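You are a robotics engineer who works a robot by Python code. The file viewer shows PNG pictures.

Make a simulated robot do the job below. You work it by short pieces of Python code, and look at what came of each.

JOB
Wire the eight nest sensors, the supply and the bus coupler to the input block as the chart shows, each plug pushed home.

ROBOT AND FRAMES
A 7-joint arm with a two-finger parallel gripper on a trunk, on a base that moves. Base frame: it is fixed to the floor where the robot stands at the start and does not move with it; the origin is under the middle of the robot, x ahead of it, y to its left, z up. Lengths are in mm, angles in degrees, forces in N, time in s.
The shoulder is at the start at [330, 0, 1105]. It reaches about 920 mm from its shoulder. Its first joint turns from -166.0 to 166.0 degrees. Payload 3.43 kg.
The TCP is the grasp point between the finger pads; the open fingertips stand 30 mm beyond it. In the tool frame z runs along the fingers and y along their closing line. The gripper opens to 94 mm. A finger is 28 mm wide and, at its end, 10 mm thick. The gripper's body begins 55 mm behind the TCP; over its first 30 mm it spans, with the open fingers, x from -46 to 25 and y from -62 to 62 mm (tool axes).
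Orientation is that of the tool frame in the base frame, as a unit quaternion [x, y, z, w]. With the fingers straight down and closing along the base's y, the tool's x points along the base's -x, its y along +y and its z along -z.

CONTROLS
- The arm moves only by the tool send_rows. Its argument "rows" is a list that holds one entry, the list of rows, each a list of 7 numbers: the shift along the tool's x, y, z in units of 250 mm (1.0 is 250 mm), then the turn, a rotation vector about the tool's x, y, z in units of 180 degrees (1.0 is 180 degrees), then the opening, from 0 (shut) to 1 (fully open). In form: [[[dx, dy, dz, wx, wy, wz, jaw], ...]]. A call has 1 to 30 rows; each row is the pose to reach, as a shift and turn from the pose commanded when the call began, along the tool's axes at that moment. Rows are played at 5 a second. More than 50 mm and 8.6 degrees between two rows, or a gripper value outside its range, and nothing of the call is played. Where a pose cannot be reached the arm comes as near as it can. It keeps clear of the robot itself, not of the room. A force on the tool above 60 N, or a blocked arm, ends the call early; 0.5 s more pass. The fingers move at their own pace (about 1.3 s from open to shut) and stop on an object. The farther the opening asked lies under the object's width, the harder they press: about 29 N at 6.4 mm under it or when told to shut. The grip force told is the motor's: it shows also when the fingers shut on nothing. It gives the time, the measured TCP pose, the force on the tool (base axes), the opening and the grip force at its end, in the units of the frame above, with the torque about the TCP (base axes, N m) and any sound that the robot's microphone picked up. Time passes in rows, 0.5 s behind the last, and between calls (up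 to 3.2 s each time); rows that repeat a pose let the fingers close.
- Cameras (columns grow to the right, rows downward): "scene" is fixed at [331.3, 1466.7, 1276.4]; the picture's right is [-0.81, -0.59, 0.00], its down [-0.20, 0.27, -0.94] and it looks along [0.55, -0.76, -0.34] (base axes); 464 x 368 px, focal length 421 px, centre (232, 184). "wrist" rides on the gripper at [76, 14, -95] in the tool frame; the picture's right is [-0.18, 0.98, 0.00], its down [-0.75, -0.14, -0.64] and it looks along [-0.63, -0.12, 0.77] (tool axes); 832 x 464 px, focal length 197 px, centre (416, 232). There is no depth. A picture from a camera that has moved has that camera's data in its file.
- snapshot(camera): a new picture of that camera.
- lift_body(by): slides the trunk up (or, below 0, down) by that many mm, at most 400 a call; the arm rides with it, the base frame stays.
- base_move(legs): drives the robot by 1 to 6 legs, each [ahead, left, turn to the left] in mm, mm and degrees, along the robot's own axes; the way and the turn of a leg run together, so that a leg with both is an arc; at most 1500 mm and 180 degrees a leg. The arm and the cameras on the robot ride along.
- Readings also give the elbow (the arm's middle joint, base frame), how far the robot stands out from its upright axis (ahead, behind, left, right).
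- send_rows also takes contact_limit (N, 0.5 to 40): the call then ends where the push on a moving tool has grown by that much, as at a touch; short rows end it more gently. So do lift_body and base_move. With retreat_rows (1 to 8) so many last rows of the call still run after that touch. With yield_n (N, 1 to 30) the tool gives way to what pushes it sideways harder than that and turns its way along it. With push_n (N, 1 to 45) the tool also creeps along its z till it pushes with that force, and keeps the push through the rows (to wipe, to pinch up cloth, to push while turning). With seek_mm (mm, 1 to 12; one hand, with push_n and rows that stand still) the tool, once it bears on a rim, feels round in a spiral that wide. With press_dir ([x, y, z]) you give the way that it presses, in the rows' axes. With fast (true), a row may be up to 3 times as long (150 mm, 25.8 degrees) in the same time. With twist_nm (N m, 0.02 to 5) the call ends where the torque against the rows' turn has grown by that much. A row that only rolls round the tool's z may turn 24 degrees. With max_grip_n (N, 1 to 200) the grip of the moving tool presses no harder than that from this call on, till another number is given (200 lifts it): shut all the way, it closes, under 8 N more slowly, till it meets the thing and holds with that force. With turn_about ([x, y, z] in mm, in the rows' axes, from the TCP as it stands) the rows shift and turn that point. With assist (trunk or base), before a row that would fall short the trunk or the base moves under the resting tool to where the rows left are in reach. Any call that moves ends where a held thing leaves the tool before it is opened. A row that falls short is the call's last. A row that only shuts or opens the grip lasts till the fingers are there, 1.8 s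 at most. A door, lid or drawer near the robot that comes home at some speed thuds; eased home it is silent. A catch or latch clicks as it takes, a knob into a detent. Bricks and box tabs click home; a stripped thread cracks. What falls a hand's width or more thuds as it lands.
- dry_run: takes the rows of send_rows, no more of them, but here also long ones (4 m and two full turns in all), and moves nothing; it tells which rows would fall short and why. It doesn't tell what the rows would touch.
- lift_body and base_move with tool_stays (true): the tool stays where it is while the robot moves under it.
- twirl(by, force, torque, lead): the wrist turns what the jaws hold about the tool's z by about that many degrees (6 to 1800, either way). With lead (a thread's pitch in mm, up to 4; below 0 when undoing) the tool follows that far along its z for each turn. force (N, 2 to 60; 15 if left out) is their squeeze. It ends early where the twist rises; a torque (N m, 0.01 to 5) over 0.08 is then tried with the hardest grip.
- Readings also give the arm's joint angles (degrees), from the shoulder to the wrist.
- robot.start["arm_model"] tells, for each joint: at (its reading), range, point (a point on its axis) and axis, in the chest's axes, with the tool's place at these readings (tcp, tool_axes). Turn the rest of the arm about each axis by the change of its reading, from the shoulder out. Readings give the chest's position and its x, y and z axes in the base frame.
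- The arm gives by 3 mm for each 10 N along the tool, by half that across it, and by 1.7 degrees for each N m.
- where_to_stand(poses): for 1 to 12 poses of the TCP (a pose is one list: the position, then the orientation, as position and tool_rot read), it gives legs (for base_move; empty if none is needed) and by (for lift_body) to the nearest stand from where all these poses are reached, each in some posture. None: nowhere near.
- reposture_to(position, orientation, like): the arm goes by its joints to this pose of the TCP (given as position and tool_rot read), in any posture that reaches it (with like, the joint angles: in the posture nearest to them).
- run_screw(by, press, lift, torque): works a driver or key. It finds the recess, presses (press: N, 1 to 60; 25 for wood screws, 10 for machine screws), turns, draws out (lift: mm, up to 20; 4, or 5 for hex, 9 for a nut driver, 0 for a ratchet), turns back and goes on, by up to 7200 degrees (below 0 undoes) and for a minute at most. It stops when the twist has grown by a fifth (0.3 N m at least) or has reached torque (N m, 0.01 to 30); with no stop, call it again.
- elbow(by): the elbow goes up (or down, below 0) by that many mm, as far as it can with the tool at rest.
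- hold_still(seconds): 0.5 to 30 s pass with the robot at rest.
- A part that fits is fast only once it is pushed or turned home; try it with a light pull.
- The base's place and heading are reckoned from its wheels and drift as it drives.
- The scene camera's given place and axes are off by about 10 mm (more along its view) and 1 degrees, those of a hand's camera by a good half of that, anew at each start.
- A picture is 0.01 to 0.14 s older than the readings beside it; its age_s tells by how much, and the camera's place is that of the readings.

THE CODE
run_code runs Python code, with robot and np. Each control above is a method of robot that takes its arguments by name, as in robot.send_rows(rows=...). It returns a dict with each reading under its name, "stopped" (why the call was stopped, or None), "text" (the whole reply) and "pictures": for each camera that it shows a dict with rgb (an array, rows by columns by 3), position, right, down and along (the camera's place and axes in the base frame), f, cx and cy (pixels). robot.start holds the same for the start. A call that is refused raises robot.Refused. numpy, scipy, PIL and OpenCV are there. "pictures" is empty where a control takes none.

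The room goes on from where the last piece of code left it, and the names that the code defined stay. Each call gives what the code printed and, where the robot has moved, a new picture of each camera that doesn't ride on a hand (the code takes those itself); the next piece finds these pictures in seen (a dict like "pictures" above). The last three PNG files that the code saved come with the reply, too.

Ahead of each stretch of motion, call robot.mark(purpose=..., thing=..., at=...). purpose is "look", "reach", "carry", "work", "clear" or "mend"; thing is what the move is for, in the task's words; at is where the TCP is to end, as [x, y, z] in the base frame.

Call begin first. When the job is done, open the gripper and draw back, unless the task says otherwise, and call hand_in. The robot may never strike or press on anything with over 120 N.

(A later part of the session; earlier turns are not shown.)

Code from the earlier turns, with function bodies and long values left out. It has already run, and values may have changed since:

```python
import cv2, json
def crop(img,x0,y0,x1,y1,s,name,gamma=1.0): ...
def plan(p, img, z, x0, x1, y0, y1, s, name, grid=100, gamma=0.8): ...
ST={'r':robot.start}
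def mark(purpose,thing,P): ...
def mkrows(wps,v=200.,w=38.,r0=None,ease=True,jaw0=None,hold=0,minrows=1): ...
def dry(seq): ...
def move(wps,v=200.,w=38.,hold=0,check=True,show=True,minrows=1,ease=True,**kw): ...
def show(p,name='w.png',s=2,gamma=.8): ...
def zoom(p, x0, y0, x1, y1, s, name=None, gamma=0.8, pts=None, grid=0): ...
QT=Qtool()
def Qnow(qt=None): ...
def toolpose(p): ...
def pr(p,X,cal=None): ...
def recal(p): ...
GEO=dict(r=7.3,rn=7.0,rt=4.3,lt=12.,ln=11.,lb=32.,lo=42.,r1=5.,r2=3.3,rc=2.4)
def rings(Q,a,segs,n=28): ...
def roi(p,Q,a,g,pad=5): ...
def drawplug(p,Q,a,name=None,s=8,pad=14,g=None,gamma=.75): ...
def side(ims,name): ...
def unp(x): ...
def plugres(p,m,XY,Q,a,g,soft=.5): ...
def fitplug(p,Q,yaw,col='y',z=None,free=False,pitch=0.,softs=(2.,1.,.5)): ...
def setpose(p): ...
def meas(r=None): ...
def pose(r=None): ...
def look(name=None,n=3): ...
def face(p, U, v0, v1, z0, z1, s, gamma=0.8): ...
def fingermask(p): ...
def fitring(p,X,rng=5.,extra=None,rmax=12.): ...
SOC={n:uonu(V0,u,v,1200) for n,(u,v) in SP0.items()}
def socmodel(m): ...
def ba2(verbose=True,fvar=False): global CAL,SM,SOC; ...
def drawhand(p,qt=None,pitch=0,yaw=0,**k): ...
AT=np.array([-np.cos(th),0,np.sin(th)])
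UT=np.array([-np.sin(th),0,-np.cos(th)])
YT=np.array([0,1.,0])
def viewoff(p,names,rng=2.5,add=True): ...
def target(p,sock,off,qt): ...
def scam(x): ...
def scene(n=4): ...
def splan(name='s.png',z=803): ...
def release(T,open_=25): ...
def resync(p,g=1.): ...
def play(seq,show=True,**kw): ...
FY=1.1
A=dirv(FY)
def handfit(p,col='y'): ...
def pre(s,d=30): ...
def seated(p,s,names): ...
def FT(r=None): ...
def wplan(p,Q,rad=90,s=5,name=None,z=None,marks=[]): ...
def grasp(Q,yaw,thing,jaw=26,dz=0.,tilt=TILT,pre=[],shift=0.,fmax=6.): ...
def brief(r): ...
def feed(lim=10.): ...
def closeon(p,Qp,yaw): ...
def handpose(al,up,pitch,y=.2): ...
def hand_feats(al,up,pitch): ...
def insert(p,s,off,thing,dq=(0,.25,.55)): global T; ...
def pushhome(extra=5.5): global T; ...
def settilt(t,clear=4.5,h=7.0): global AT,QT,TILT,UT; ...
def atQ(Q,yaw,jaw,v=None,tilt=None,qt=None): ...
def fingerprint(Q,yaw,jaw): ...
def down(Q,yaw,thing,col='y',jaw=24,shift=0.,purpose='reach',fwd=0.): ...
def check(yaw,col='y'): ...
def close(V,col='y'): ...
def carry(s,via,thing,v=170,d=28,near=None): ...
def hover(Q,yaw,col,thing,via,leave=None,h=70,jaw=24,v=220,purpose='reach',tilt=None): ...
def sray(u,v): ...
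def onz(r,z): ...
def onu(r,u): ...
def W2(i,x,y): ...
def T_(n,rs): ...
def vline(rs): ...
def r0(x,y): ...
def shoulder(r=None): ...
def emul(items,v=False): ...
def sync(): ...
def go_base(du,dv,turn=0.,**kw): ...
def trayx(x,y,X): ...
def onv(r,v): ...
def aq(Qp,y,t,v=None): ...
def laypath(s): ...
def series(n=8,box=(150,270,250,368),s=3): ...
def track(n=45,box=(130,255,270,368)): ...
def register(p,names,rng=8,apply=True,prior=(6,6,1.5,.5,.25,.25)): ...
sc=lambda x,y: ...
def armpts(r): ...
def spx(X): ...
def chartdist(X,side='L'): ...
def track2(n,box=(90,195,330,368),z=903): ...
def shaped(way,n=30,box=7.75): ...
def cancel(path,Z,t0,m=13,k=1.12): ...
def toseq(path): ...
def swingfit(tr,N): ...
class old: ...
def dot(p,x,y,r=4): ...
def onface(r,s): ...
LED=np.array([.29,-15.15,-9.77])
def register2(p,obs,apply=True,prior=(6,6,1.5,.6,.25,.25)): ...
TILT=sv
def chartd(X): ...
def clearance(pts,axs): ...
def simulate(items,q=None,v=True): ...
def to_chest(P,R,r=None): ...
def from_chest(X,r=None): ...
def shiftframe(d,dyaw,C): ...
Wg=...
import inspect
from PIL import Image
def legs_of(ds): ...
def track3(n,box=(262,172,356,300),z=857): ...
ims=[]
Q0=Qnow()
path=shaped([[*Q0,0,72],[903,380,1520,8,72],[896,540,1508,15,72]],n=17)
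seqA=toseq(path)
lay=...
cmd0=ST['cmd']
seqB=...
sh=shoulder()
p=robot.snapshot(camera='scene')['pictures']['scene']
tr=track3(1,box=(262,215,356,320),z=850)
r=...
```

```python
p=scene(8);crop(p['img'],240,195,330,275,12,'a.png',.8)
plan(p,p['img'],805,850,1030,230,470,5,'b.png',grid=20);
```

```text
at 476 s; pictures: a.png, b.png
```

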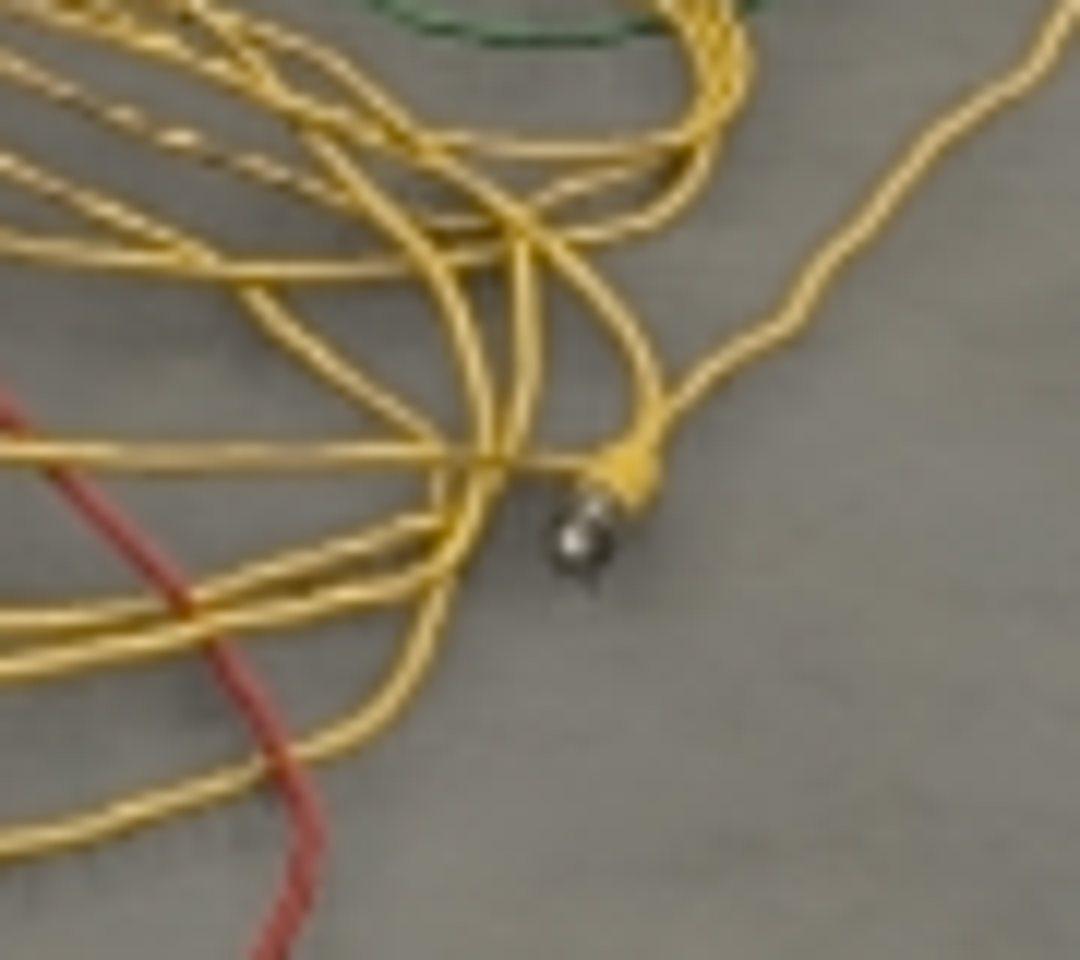

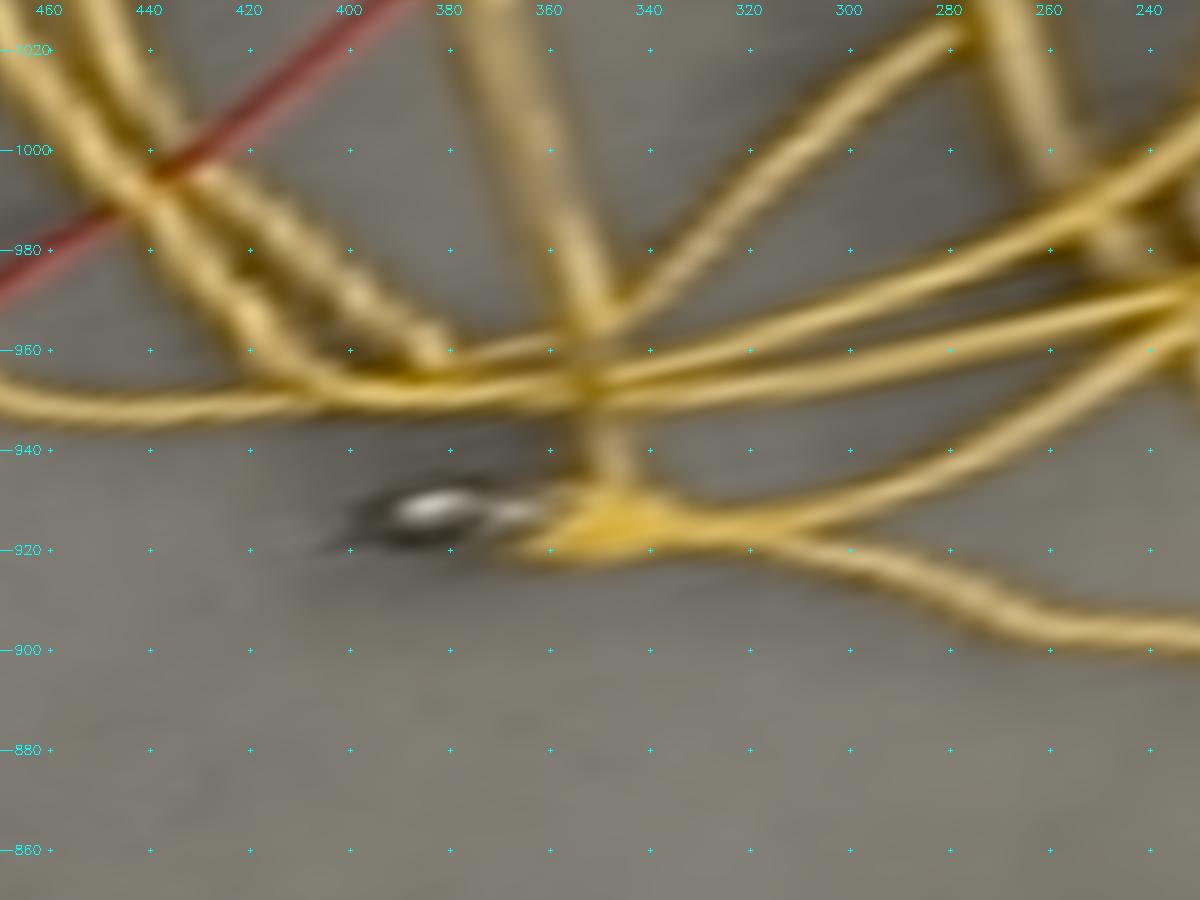

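```python
up=[([866,-180,1130],-45,34),([876,-20,1315],-20,53),([878,140,1425],-3,66),([876,255,1472],0,72)]
sh=shoulder()
q=simulate([(sh,*a) for a in up])
print([j['range'] for j in robot.start['arm_model']['joints']] if 'joints' in robot.start['arm_model'] else robot.start['arm_model'])
print(dry(mkrows([aq(*a) for a in up],200.,38.)))
dn=[([878,130,1462],-3,70),([876,-40,1375],-22,58),([872,-200,1215],-45,41),([868,-290,1070],-55,28)]
print(dry(mkrows([aq(*a) for a in up+dn],200.,38.)))
```

```text
[866, -180, 1130] [-14.  66.  56.  98. -53. -92. -20.] 0 elbow [ 689.  206. 1156.] {'plate': 523, 'hub': 552, 'fore': 590, 'elbow': 562, 'j7': 541}
[876, -20, 1315] [ -27.   76.   42.  117.  -50. -104.  -39.] 0 elbow [ 681.  297. 1223.] {'plate': 613, 'hub': 661, 'fore': 624, 'elbow': 582, 'j7': 609}
[878, 140, 1425] [ -41.   81.   32.  120.  -47. -107.  -38.] 0 elbow [ 637.  381. 1264.] {'plate': 675, 'hub': 724, 'fore': 658, 'elbow': 632, 'j7': 648}
[876, 255, 1472] [-51.  79.  24. 115. -50. -99. -26.] 0 elbow [ 588.  432. 1252.] {'plate': 714, 'hub': 742, 'fore': 697, 'elbow': 677, 'j7': 662}
{'at': [-125.47, 81.17, 55.24, 61.97, -63.74, -115.16, 72.24], 'range': [[-164.0, 164.0], [-66.0, 124.0], [-147.0, 147.0], [2.0, 147.0], [-164.0, 164.0], [-115.0, 115.0], [-172.0, 172.0]], 'point': [[0.0, -0.2, 100.2], [0.0, -0.2, 0.2], [-63.9, 89.4, -16.8], [-189.5, 318.9, -35.5], [-190.3, 426.7, -5.8], [-67.0, 599.7, 89.4], [-67.0, 599.8, 19.4]], 'axis': [[0.0, 0.0002, -1.0], [0.8145, 0.5802, 0.0001], [-0.5733, 0.8048, -0.1534], [0.5376, 0.2283, -0.8117], [0.2764, 0.8618, 0.4254], [0.9523, -0.3053, -0.0002], [-0.0002, 0.0002, -1.0]], 'slides': [False, False, False, False, False, False, False], 'tcp': [-67.0, 599.8, -115.6], 'tool_axes': [[-1.0, 0.0002, 0.0002], [0.0002, 1.0, 0.0002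], [-0.0002, 0.0002, -1.0]]}
every row is in reach
every row is in reach
at 476 s; pictures: scene
```

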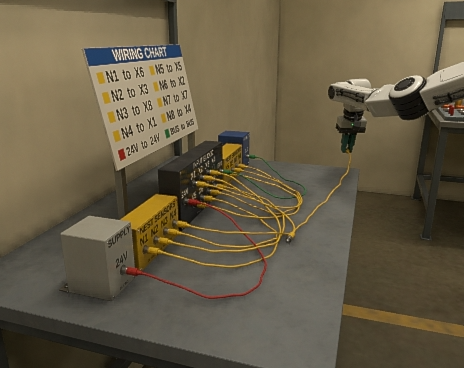

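```python
up=[([864,-180,1130],-45,34),([868,-20,1315],-20,53),([862,140,1425],-3,65),([850,260,1472],0,71,110)]
wps=[aq(*a) for a in up]
mark('mend','free plug of cable N8 to X4',wps[-1][0])
r=move(wps)
p=scene(4);crop(p['img'],240,175,345,275,10,'a.png',.8);plan(p,p['img'],803,760,1260,-320,830,1.3,'s.png');
```

```text
t 481.6 Q [ 851.6  261.4 1470.8] F [-0.6  1.1 -0.6] M [-0.01 -0.02  0.01] w 13.6 ff 29.1 q [-51, 79, 22, 118, -53, -103, -27] stop: None
at 482 s; pictures: scene, a.png, s.png
```

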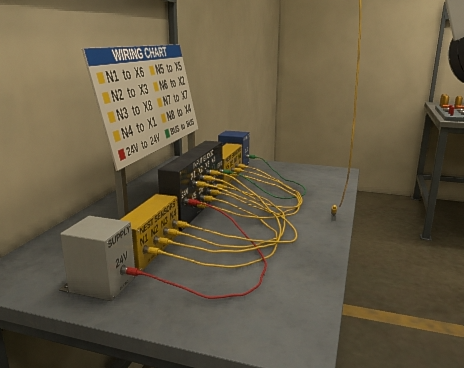

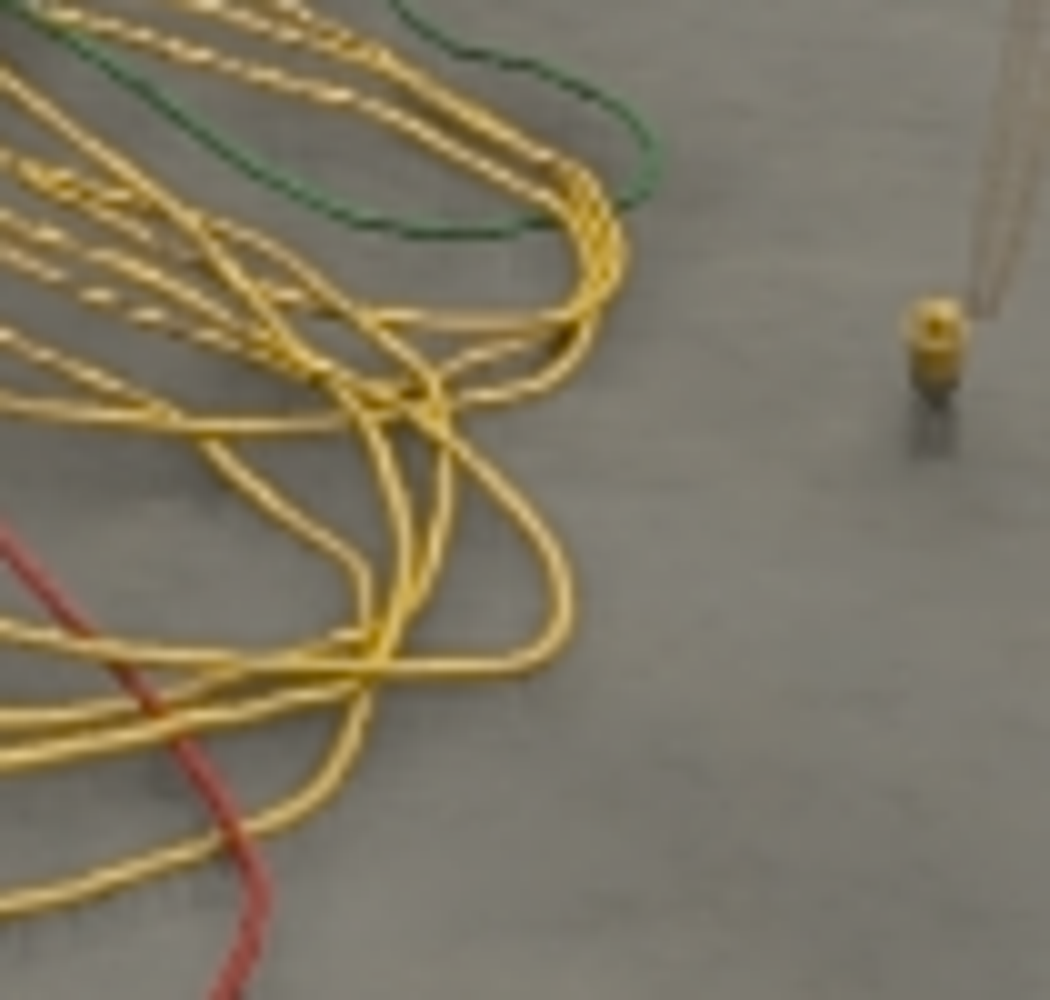

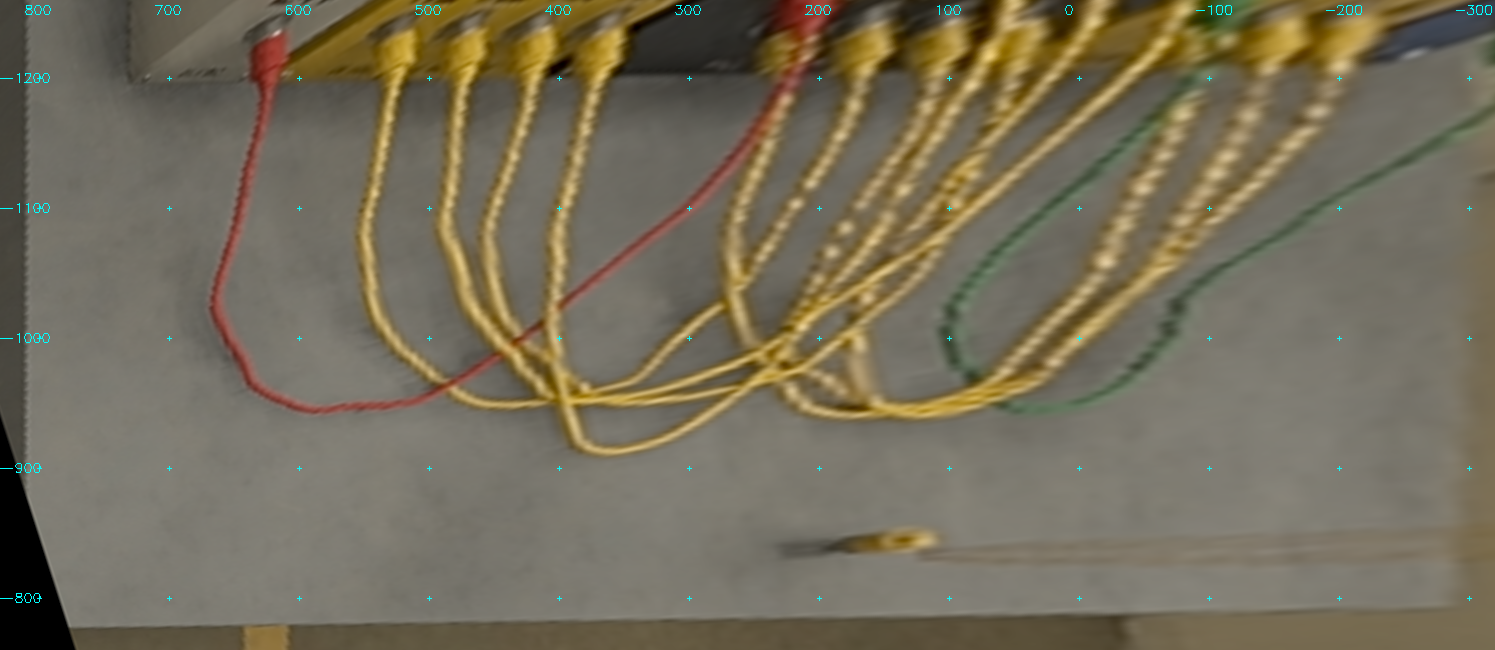

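```python
ims=[]
for k in range(5):
    for j in range(10): p=robot.snapshot(camera='scene')
    ims.append(p['pictures']['scene']['rgb'][140:240,305:365])
Image.fromarray(np.hstack(ims)).resize((60*5*6,100*6),Image.BICUBIC).save('a.png')
p=scene(4);crop(p['img'],310,180,360,235,16,'b.png',.8)
```

```text
at 483 s; pictures: a.png, b.png
```

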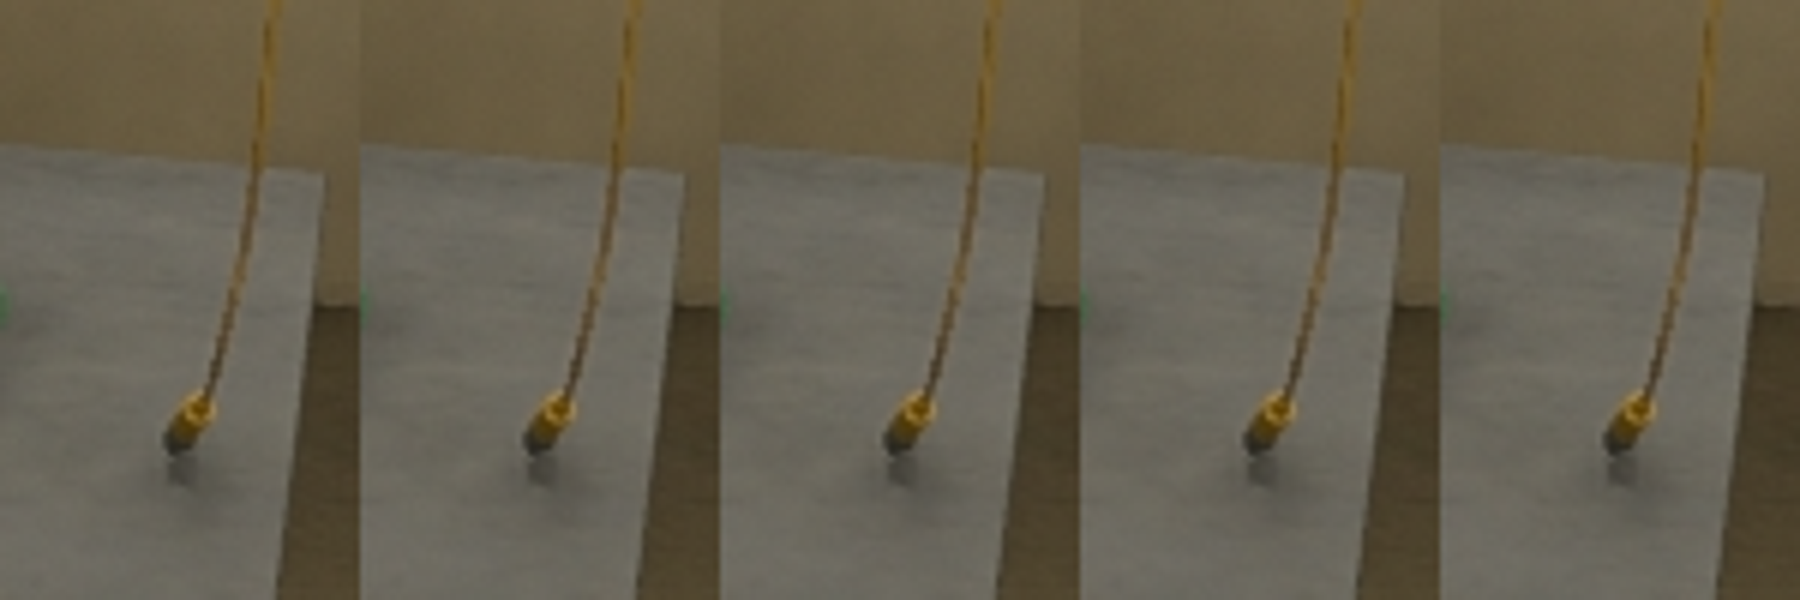

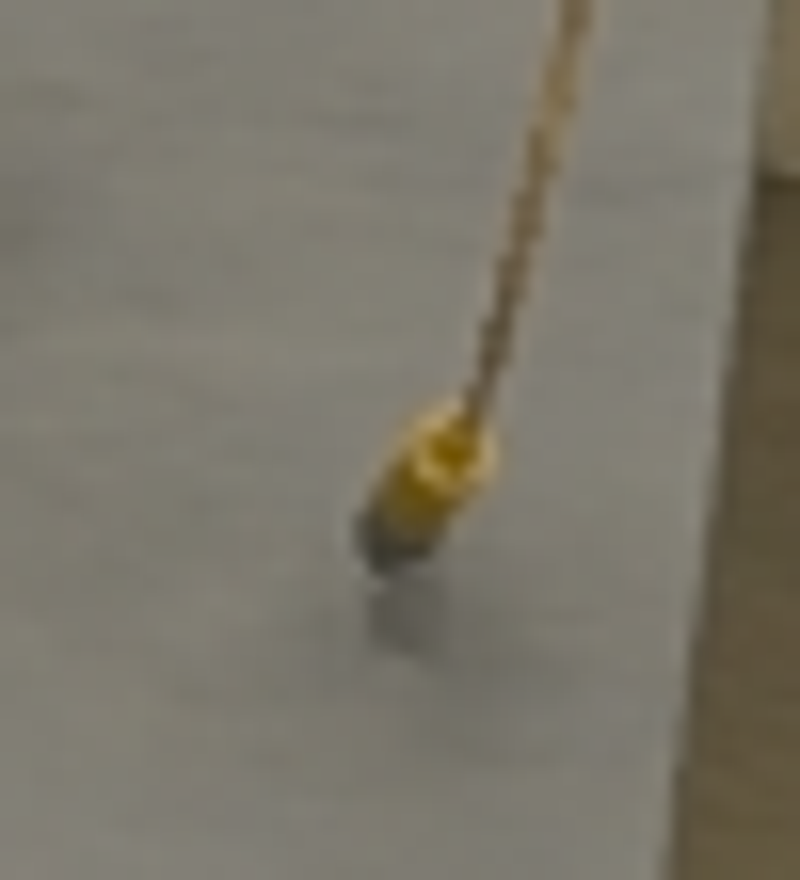

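```python
print(onz(sray(334,216.2),799.5).round())
dn=[([874,150,1474],0,71,130),([886,40,1462],-5,69,150),([884,-130,1378],-25,58),([880,-270,1235],-43,43),([880,-320,1120],-50,32)]
print(dry(mkrows([aq(*a) for a in dn],200.,38.)))
sh=shoulder();s2=np.array([570,100,sh[2]])
q=simulate([(sh,*a[:3]) for a in dn]+[(s2,[880,-320,1120],-50,32),(s2,[990,-260,1030],-25,22),(s2,[1100,-160,920],0,14),(s2,[1175,-108,846],1,13),(s2,[1213,-108,844],1,13),(s2,[1080,-60,960],20,16),(s2,[900,110,930],75,20),(s2,[845,165,806],90,20),(s2,[900,230,900],70,20),(s2,[1050,230,950],20,20),(s2,[1207,166,904],1,20)])
```

```text
[838. 188. 800.]
every row is in reach
[874, 150, 1474] [ -41.   85.   29.  119.  -44. -108.  -38.] 0 elbow [ 640.  380. 1293.] {'plate': 688, 'hub': 747, 'fore': 658, 'elbow': 634, 'j7': 667}
[886, 40, 1462] [ -29.   88.   35.  116.  -40. -109.  -44.] 0 elbow [ 682.  311. 1311.] {'plate': 656, 'hub': 731, 'fore': 627, 'elbow': 599, 'j7': 654}
[884, -130, 1378] [ -14.   83.   42.  107.  -45. -101.  -40.] 0 elbow [ 712.  215. 1276.] {'plate': 604, 'hub': 672, 'fore': 607, 'elbow': 564, 'j7': 619}
[880, -270, 1235] [ -1.  75.  51.  90. -49. -90. -26.] 0 elbow [ 711.  130. 1223.] {'plate': 556, 'hub': 590, 'fore': 601, 'elbow': 556, 'j7': 578}
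[880, -320, 1120] [  6.  71.  55.  74. -51. -85. -15.] 0 elbow [ 698.   85. 1194.] {'plate': 518, 'hub': 551, 'fore': 581, 'elbow': 563, 'j7': 556}
[880, -320, 1120] [   3.   64.   61.  119.  -49. -107.  -47.] 0 elbow [ 910.   51. 1148.] {'plate': 417, 'hub': 558, 'fore': 420, 'elbow': 348, 'j7': 555}
[990, -260, 1030] [  -5.   59.   64.  105.  -42. -107.  -52.] 0 elbow [ 897.   92. 1114.] {'plate': 369, 'hub': 446, 'fore': 413, 'elbow': 353, 'j7': 443}
[1100, -160, 920] [-12.  53.  63.  85. -36. -99. -54.] 0 elbow [ 875.  131. 1082.] {'plate': 256, 'hub': 288, 'fore': 341, 'elbow': 366, 'j7': 287}
[1175, -108, 846] [-12.  52.  61.  64. -36. -85. -41.] 0 elbow [ 875.  133. 1081.] {'plate': 159, 'hub': 187, 'fore': 286, 'elbow': 367, 'j7': 184}
[1213, -108, 844] [ -7.  56.  58.  51. -37. -79. -36.] 0 elbow [ 891.  107. 1104.] {'plate': 127, 'hub': 153, 'fore': 260, 'elbow': 356, 'j7': 150}
[1080, -60, 960] [ -24.   50.   63.  100.  -33. -112.  -69.] 0 elbow [ 854.  189. 1069.] {'plate': 273, 'hub': 298, 'fore': 360, 'elbow': 383, 'j7': 287}
[900, 110, 930] [ -52.   64.   98.  125.  -52. -115. -144.] 0 elbow [ 802.  339. 1126.] {'plate': 372, 'hub': 402, 'fore': 457, 'elbow': 443, 'j7': 407}
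[845, 165, 806] [ -68.   58.  117.  119.  -39. -103. -150.] 0 elbow [ 717.  368. 1081.] {'plate': 380, 'hub': 409, 'fore': 495, 'elbow': 517, 'j7': 432}
[900, 230, 900] [ -72.   74.  109.  125.  -50.  -96. -127.] 0 elbow [ 713.  425. 1181.] {'plate': 380, 'hub': 406, 'fore': 496, 'elbow': 539, 'j7': 405}
[1050, 230, 950] [-68.  86. 104. 109. -63. -70. -68.] 0 elbow [ 742.  429. 1259.] {'plate': 309, 'hub': 331, 'fore': 444, 'elbow': 527, 'j7': 311}
[1207, 166, 904] [-47.  79. 101.  73. -71. -59. -34.] 0 elbow [ 845.  339. 1215.] {'plate': 164, 'hub': 180, 'fore': 307, 'elbow': 419, 'j7': 153}
at 483 s; pictures: scene
```

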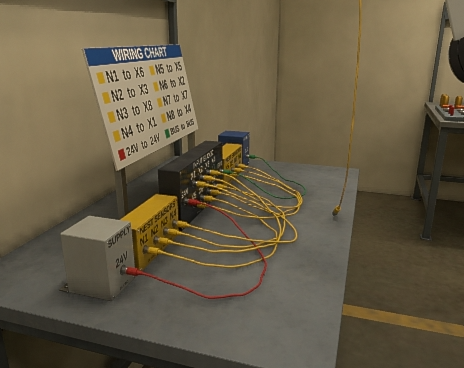

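```python
wps=[aq(*a) for a in dn]
mark('carry','cable N8 to X4',wps[-1][0])
r=move(wps)
p=scene(4);crop(p['img'],270,150,365,250,10,'a.png',.8);plan(p,p['img'],803,760,1260,-320,830,1.3,'s.png');
```

```text
t 488.1 Q [ 882.5 -318.7 1118.4] F [ 0.1 -0.6 -0.3] M [-0.01 -0.03  0.  ] w 13.6 ff 29.0 q [5, 75, 62, 74, -56, -80, -18] stop: None
at 488 s; pictures: scene, a.png, s.png
```

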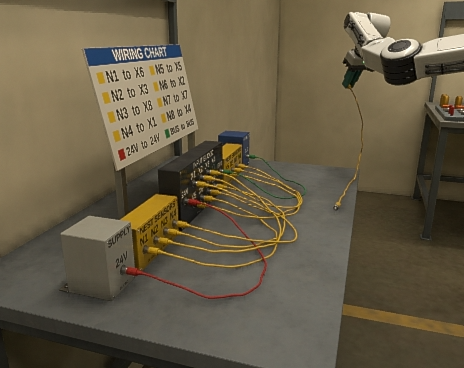

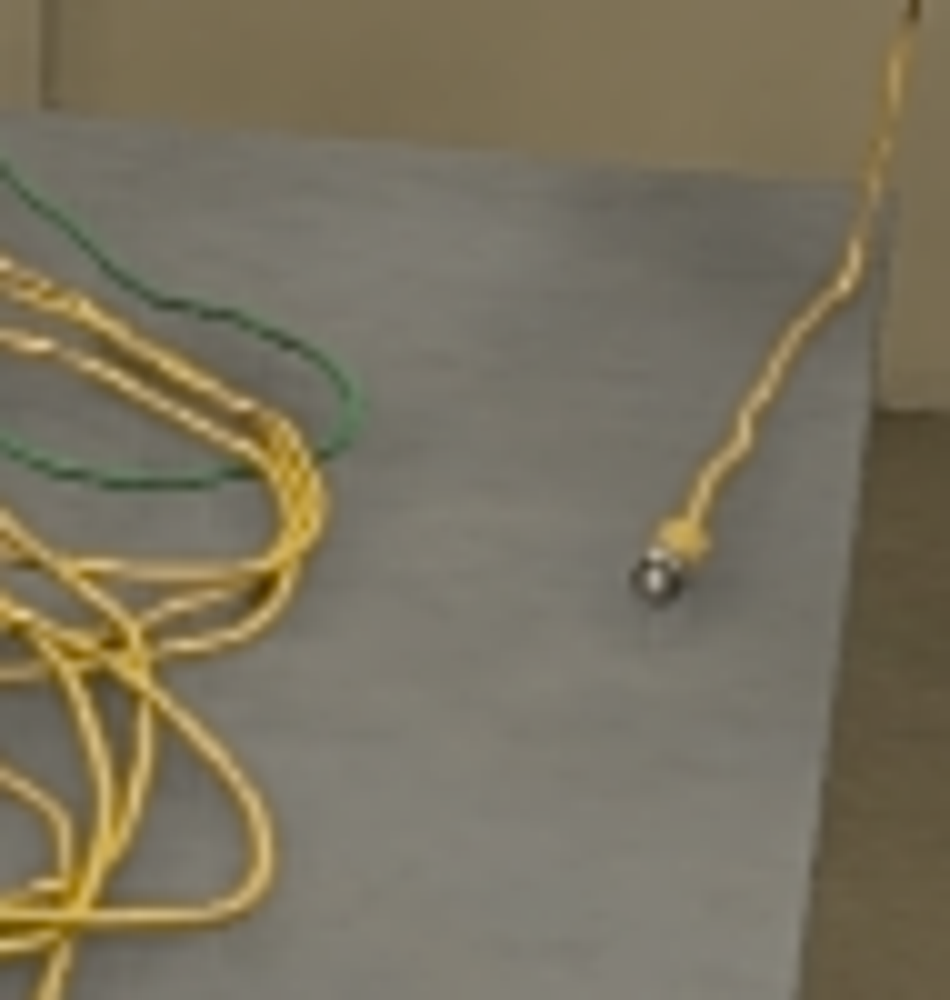

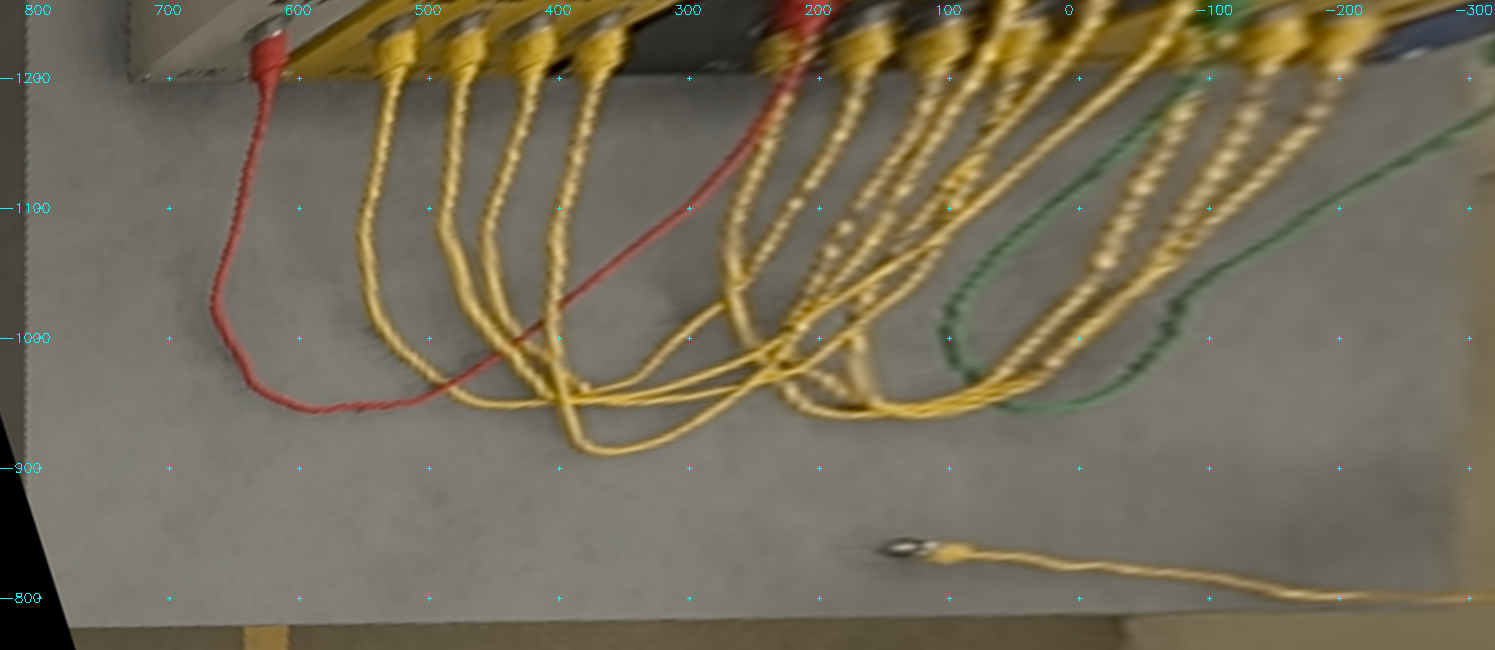

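```python
sh=shoulder()
mark('carry','cable N8 to X4',atQ(pre('N8',42),FY,0)[0])
r=go_base(570-sh[0],75-sh[1],tool_stays=True)
if not r['stopped']:
    wps=[aq([985,-290,1035],-27,23),aq([1090,-190,930],-4,14),atQ(pre('N8',66)+[0,-4,8],FY,0),atQ(pre('N8',42),FY,0,70)]
    r=move(wps,v=170)
    V=look('preN8');show(V);splan()
    side([drawhand(Wg,s=10,pad=25),drawhand(V,s=10,pad=25)],'a.png')
```

```text
t 493.4 Q [ 882.5 -317.7 1119.1] F [-0.2  0.5 -0.3] M [-0.03  0.02  0.01] w 13.6 ff 28.9 q [-2, 72, 68, 122, -56, -100, -53] stop: None 
shoulder [ 568.6   74.8 1292.9] heading [202.0, 128.9, 21.0]
t 497.9 Q [1168.5 -107.1  844.4] F [-0.1 -0.5  0.1] M [-0.02  0.02  0.04] w 13.6 ff 28.8 q [-17, 57, 74, 67, -44, -81, -46] stop: None 
view 121 cam-cmd [-1.2  2.2 -0.3] [ 0.04 -0.24  0.14] read-cmd [-1.3  1.3  0.1]
at 498 s; pictures: scene, w.png, s.png, a.png
```

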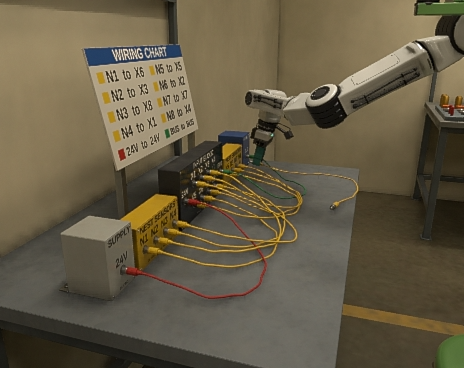

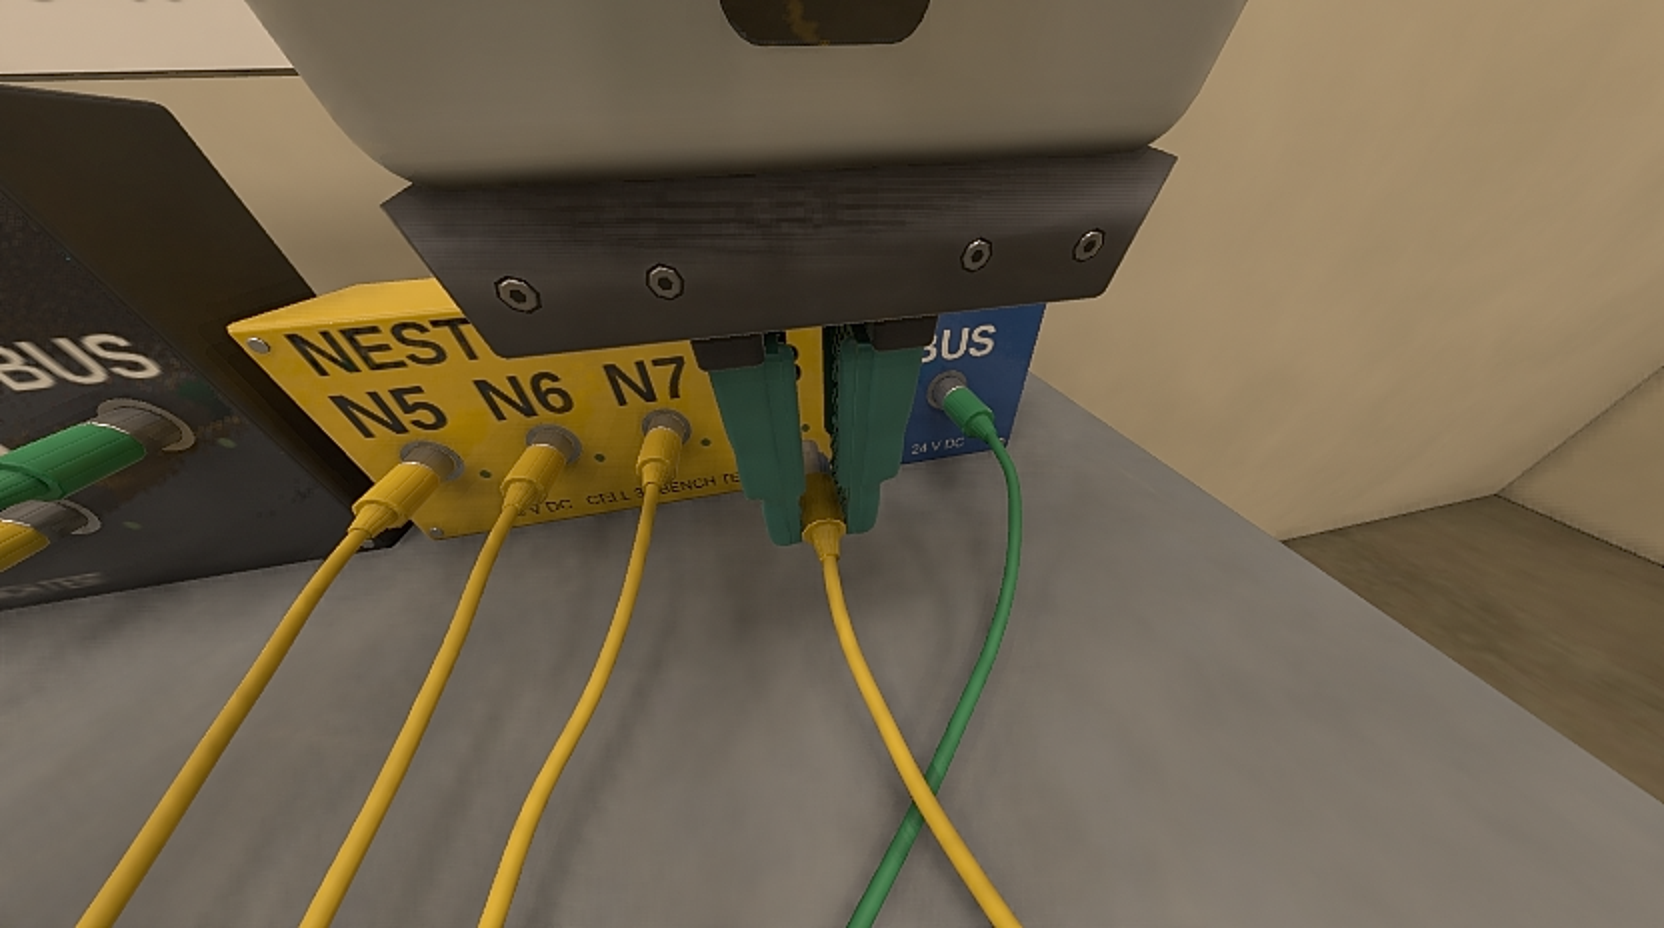

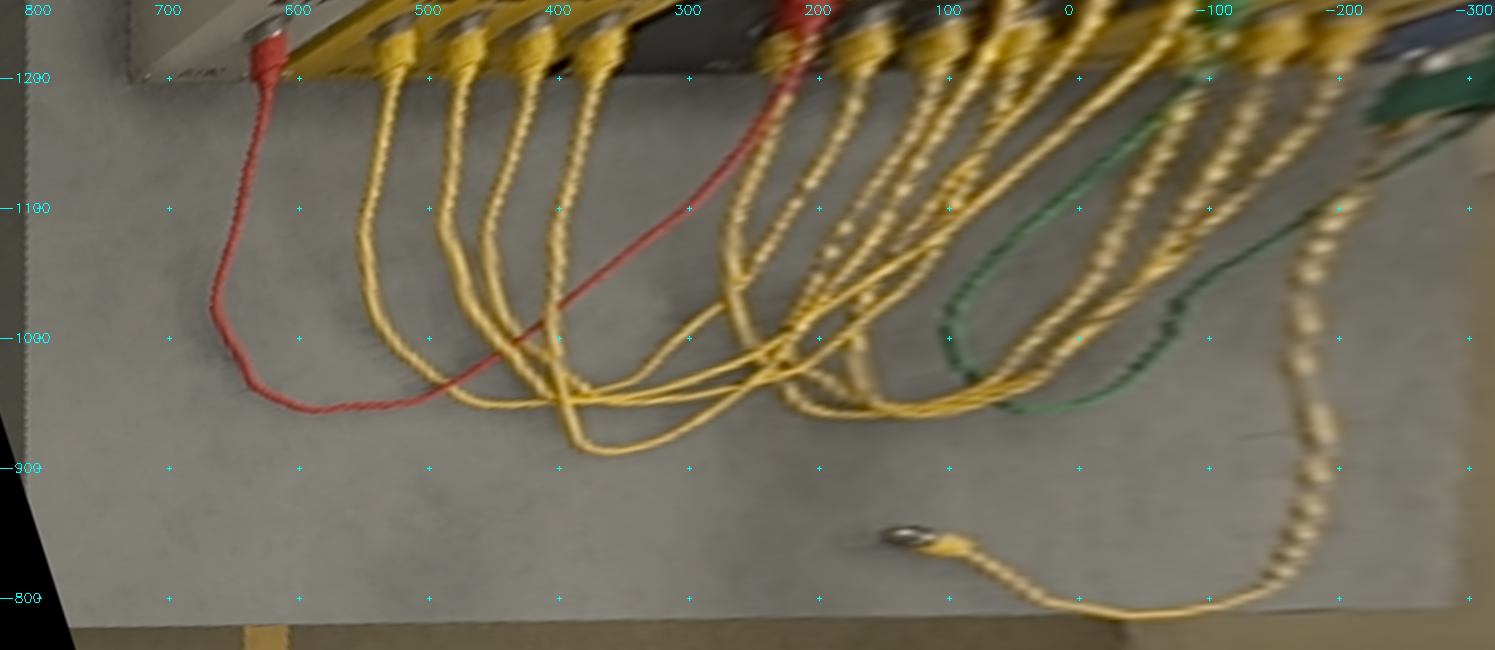

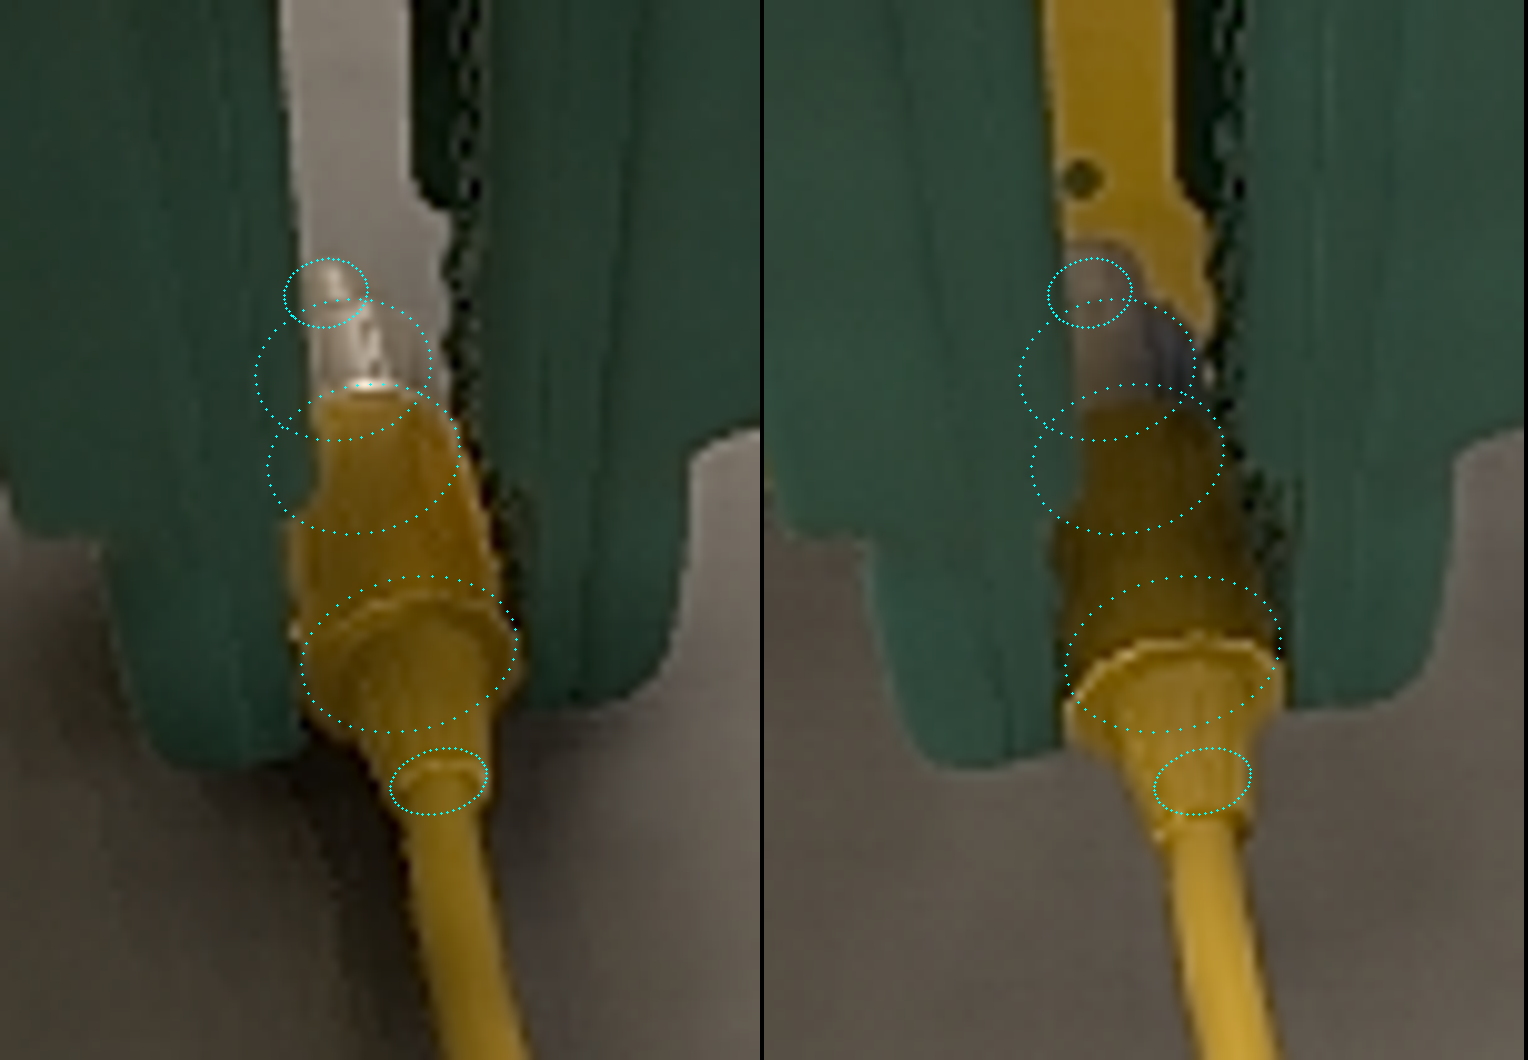

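```python
print(QT,AT,UT,YT,LED,A)
print({k:v.round(1) for k,v in SOC.items()})
ims=[drawhand(V,qt=QT-AT*1+UT*dz,pitch=pp,s=10,pad=25) for pp,dz in[(6,-.5),(9,-.7),(12,-1.)]]
side(ims,'a.png')
```

```text
[-18.54243932   0.          30.32888535] [-0.97437006  0.          0.22495105] [-0.22495105  0.         -0.97437006] [0. 1. 0.] [  0.29 -15.15  -9.77] [0.99981571 0.01919744 0.        ]
{'SUP': array([1197. ,  684.3,  844.2]), 'BUS': array([1213.3, -196.7,  844.2]), 'I24': array([1202.6,  379.7,  874.3]), 'IBUS': array([1207.7,  109.4,  874.3]), 'N1': array([1198.6,  596.6,  844.2]), 'N5': array([1209. ,   36.4,  844.2]), 'X1': array([1203.7,  322.6,  904.3]), 'X5': array([1203.7,  322.6,  844.2]), 'N2': array([1199.5,  548.6,  844.2]), 'N6': array([1209.9,  -11.7,  844.2]), 'X2': array([1204.7,  270.6,  904.3]), 'X6': array([1204.7,  270.6,  844.2]), 'N3': array([1200.4,  500.6,  844.2]), 'N7': array([1210.8,  -59.7,  844.2]), 'X3': array([1205.6,  218.5,  904.3]), 'X7': array([1205.6,  218.5,  844.2]), 'N4': array([1201.3,  452.5,  844.2]), 'N8': array([1211.7, -107.7,  844.2]), 'X4': array([1206.6,  166.5,  904.3]), 'X8': array([1206.6,  166.5,  844.2])}
at 498 s; pictures: none, as the robot has not moved
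```

```python
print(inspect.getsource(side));print([i.shape for i in ims],GEO)
Image.fromarray(np.hstack([i[150:950,150:650] for i in ims])).save('c.png')
import os;print(os.getcwd())
```

```text
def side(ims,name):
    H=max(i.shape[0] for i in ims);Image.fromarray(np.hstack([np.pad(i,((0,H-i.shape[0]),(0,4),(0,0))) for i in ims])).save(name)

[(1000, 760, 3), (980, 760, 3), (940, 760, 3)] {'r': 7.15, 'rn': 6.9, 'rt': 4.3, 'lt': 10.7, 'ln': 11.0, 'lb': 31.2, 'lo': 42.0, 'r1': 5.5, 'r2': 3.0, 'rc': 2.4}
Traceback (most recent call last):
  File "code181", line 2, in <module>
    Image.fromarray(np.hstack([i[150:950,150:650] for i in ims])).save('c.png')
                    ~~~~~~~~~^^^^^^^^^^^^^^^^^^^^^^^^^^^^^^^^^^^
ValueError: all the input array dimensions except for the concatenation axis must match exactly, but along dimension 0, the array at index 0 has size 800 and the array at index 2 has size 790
at 498 s; pictures: none, as the robot has not moved
```

```python
def drawfix(p,qt,pitch,yaw=0,box=(388,212,436,290),s=12):
    P,R=toolpose(p);th=np.radians(TILT-pitch);a=R@np.array([-np.cos(th),np.sin(np.radians(yaw)),np.sin(th)]);g=GEO
    rs=rings(P+R@qt,a,[(g['lt'],g['rt']*.8),(0,g['rn']),(-g['ln'],g['r']),(-g['lb'],g['r']),(-g['lo'],g['r2'])],48)
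    o=zoom(p,*box,s,None,.6)
    for r_ in rs:
        for x,y in ((pr(p,r_)-box[:2])*s).astype(int): cv2.circle(o,(int(x),int(y)),1,(0,255,255),-1)
    return o
def pitched(pitch,piv=-14.,back=1.):
    th=np.radians(TILT-pitch);a=np.array([-np.cos(th),0,np.sin(th)])
    return QT+AT*(piv-back)-a*piv
ims=[drawfix(V,pitched(pp),pp) for pp in(5,9,13)]
side(ims,'c.png')
```

```text
at 498 s; pictures: c.png
```

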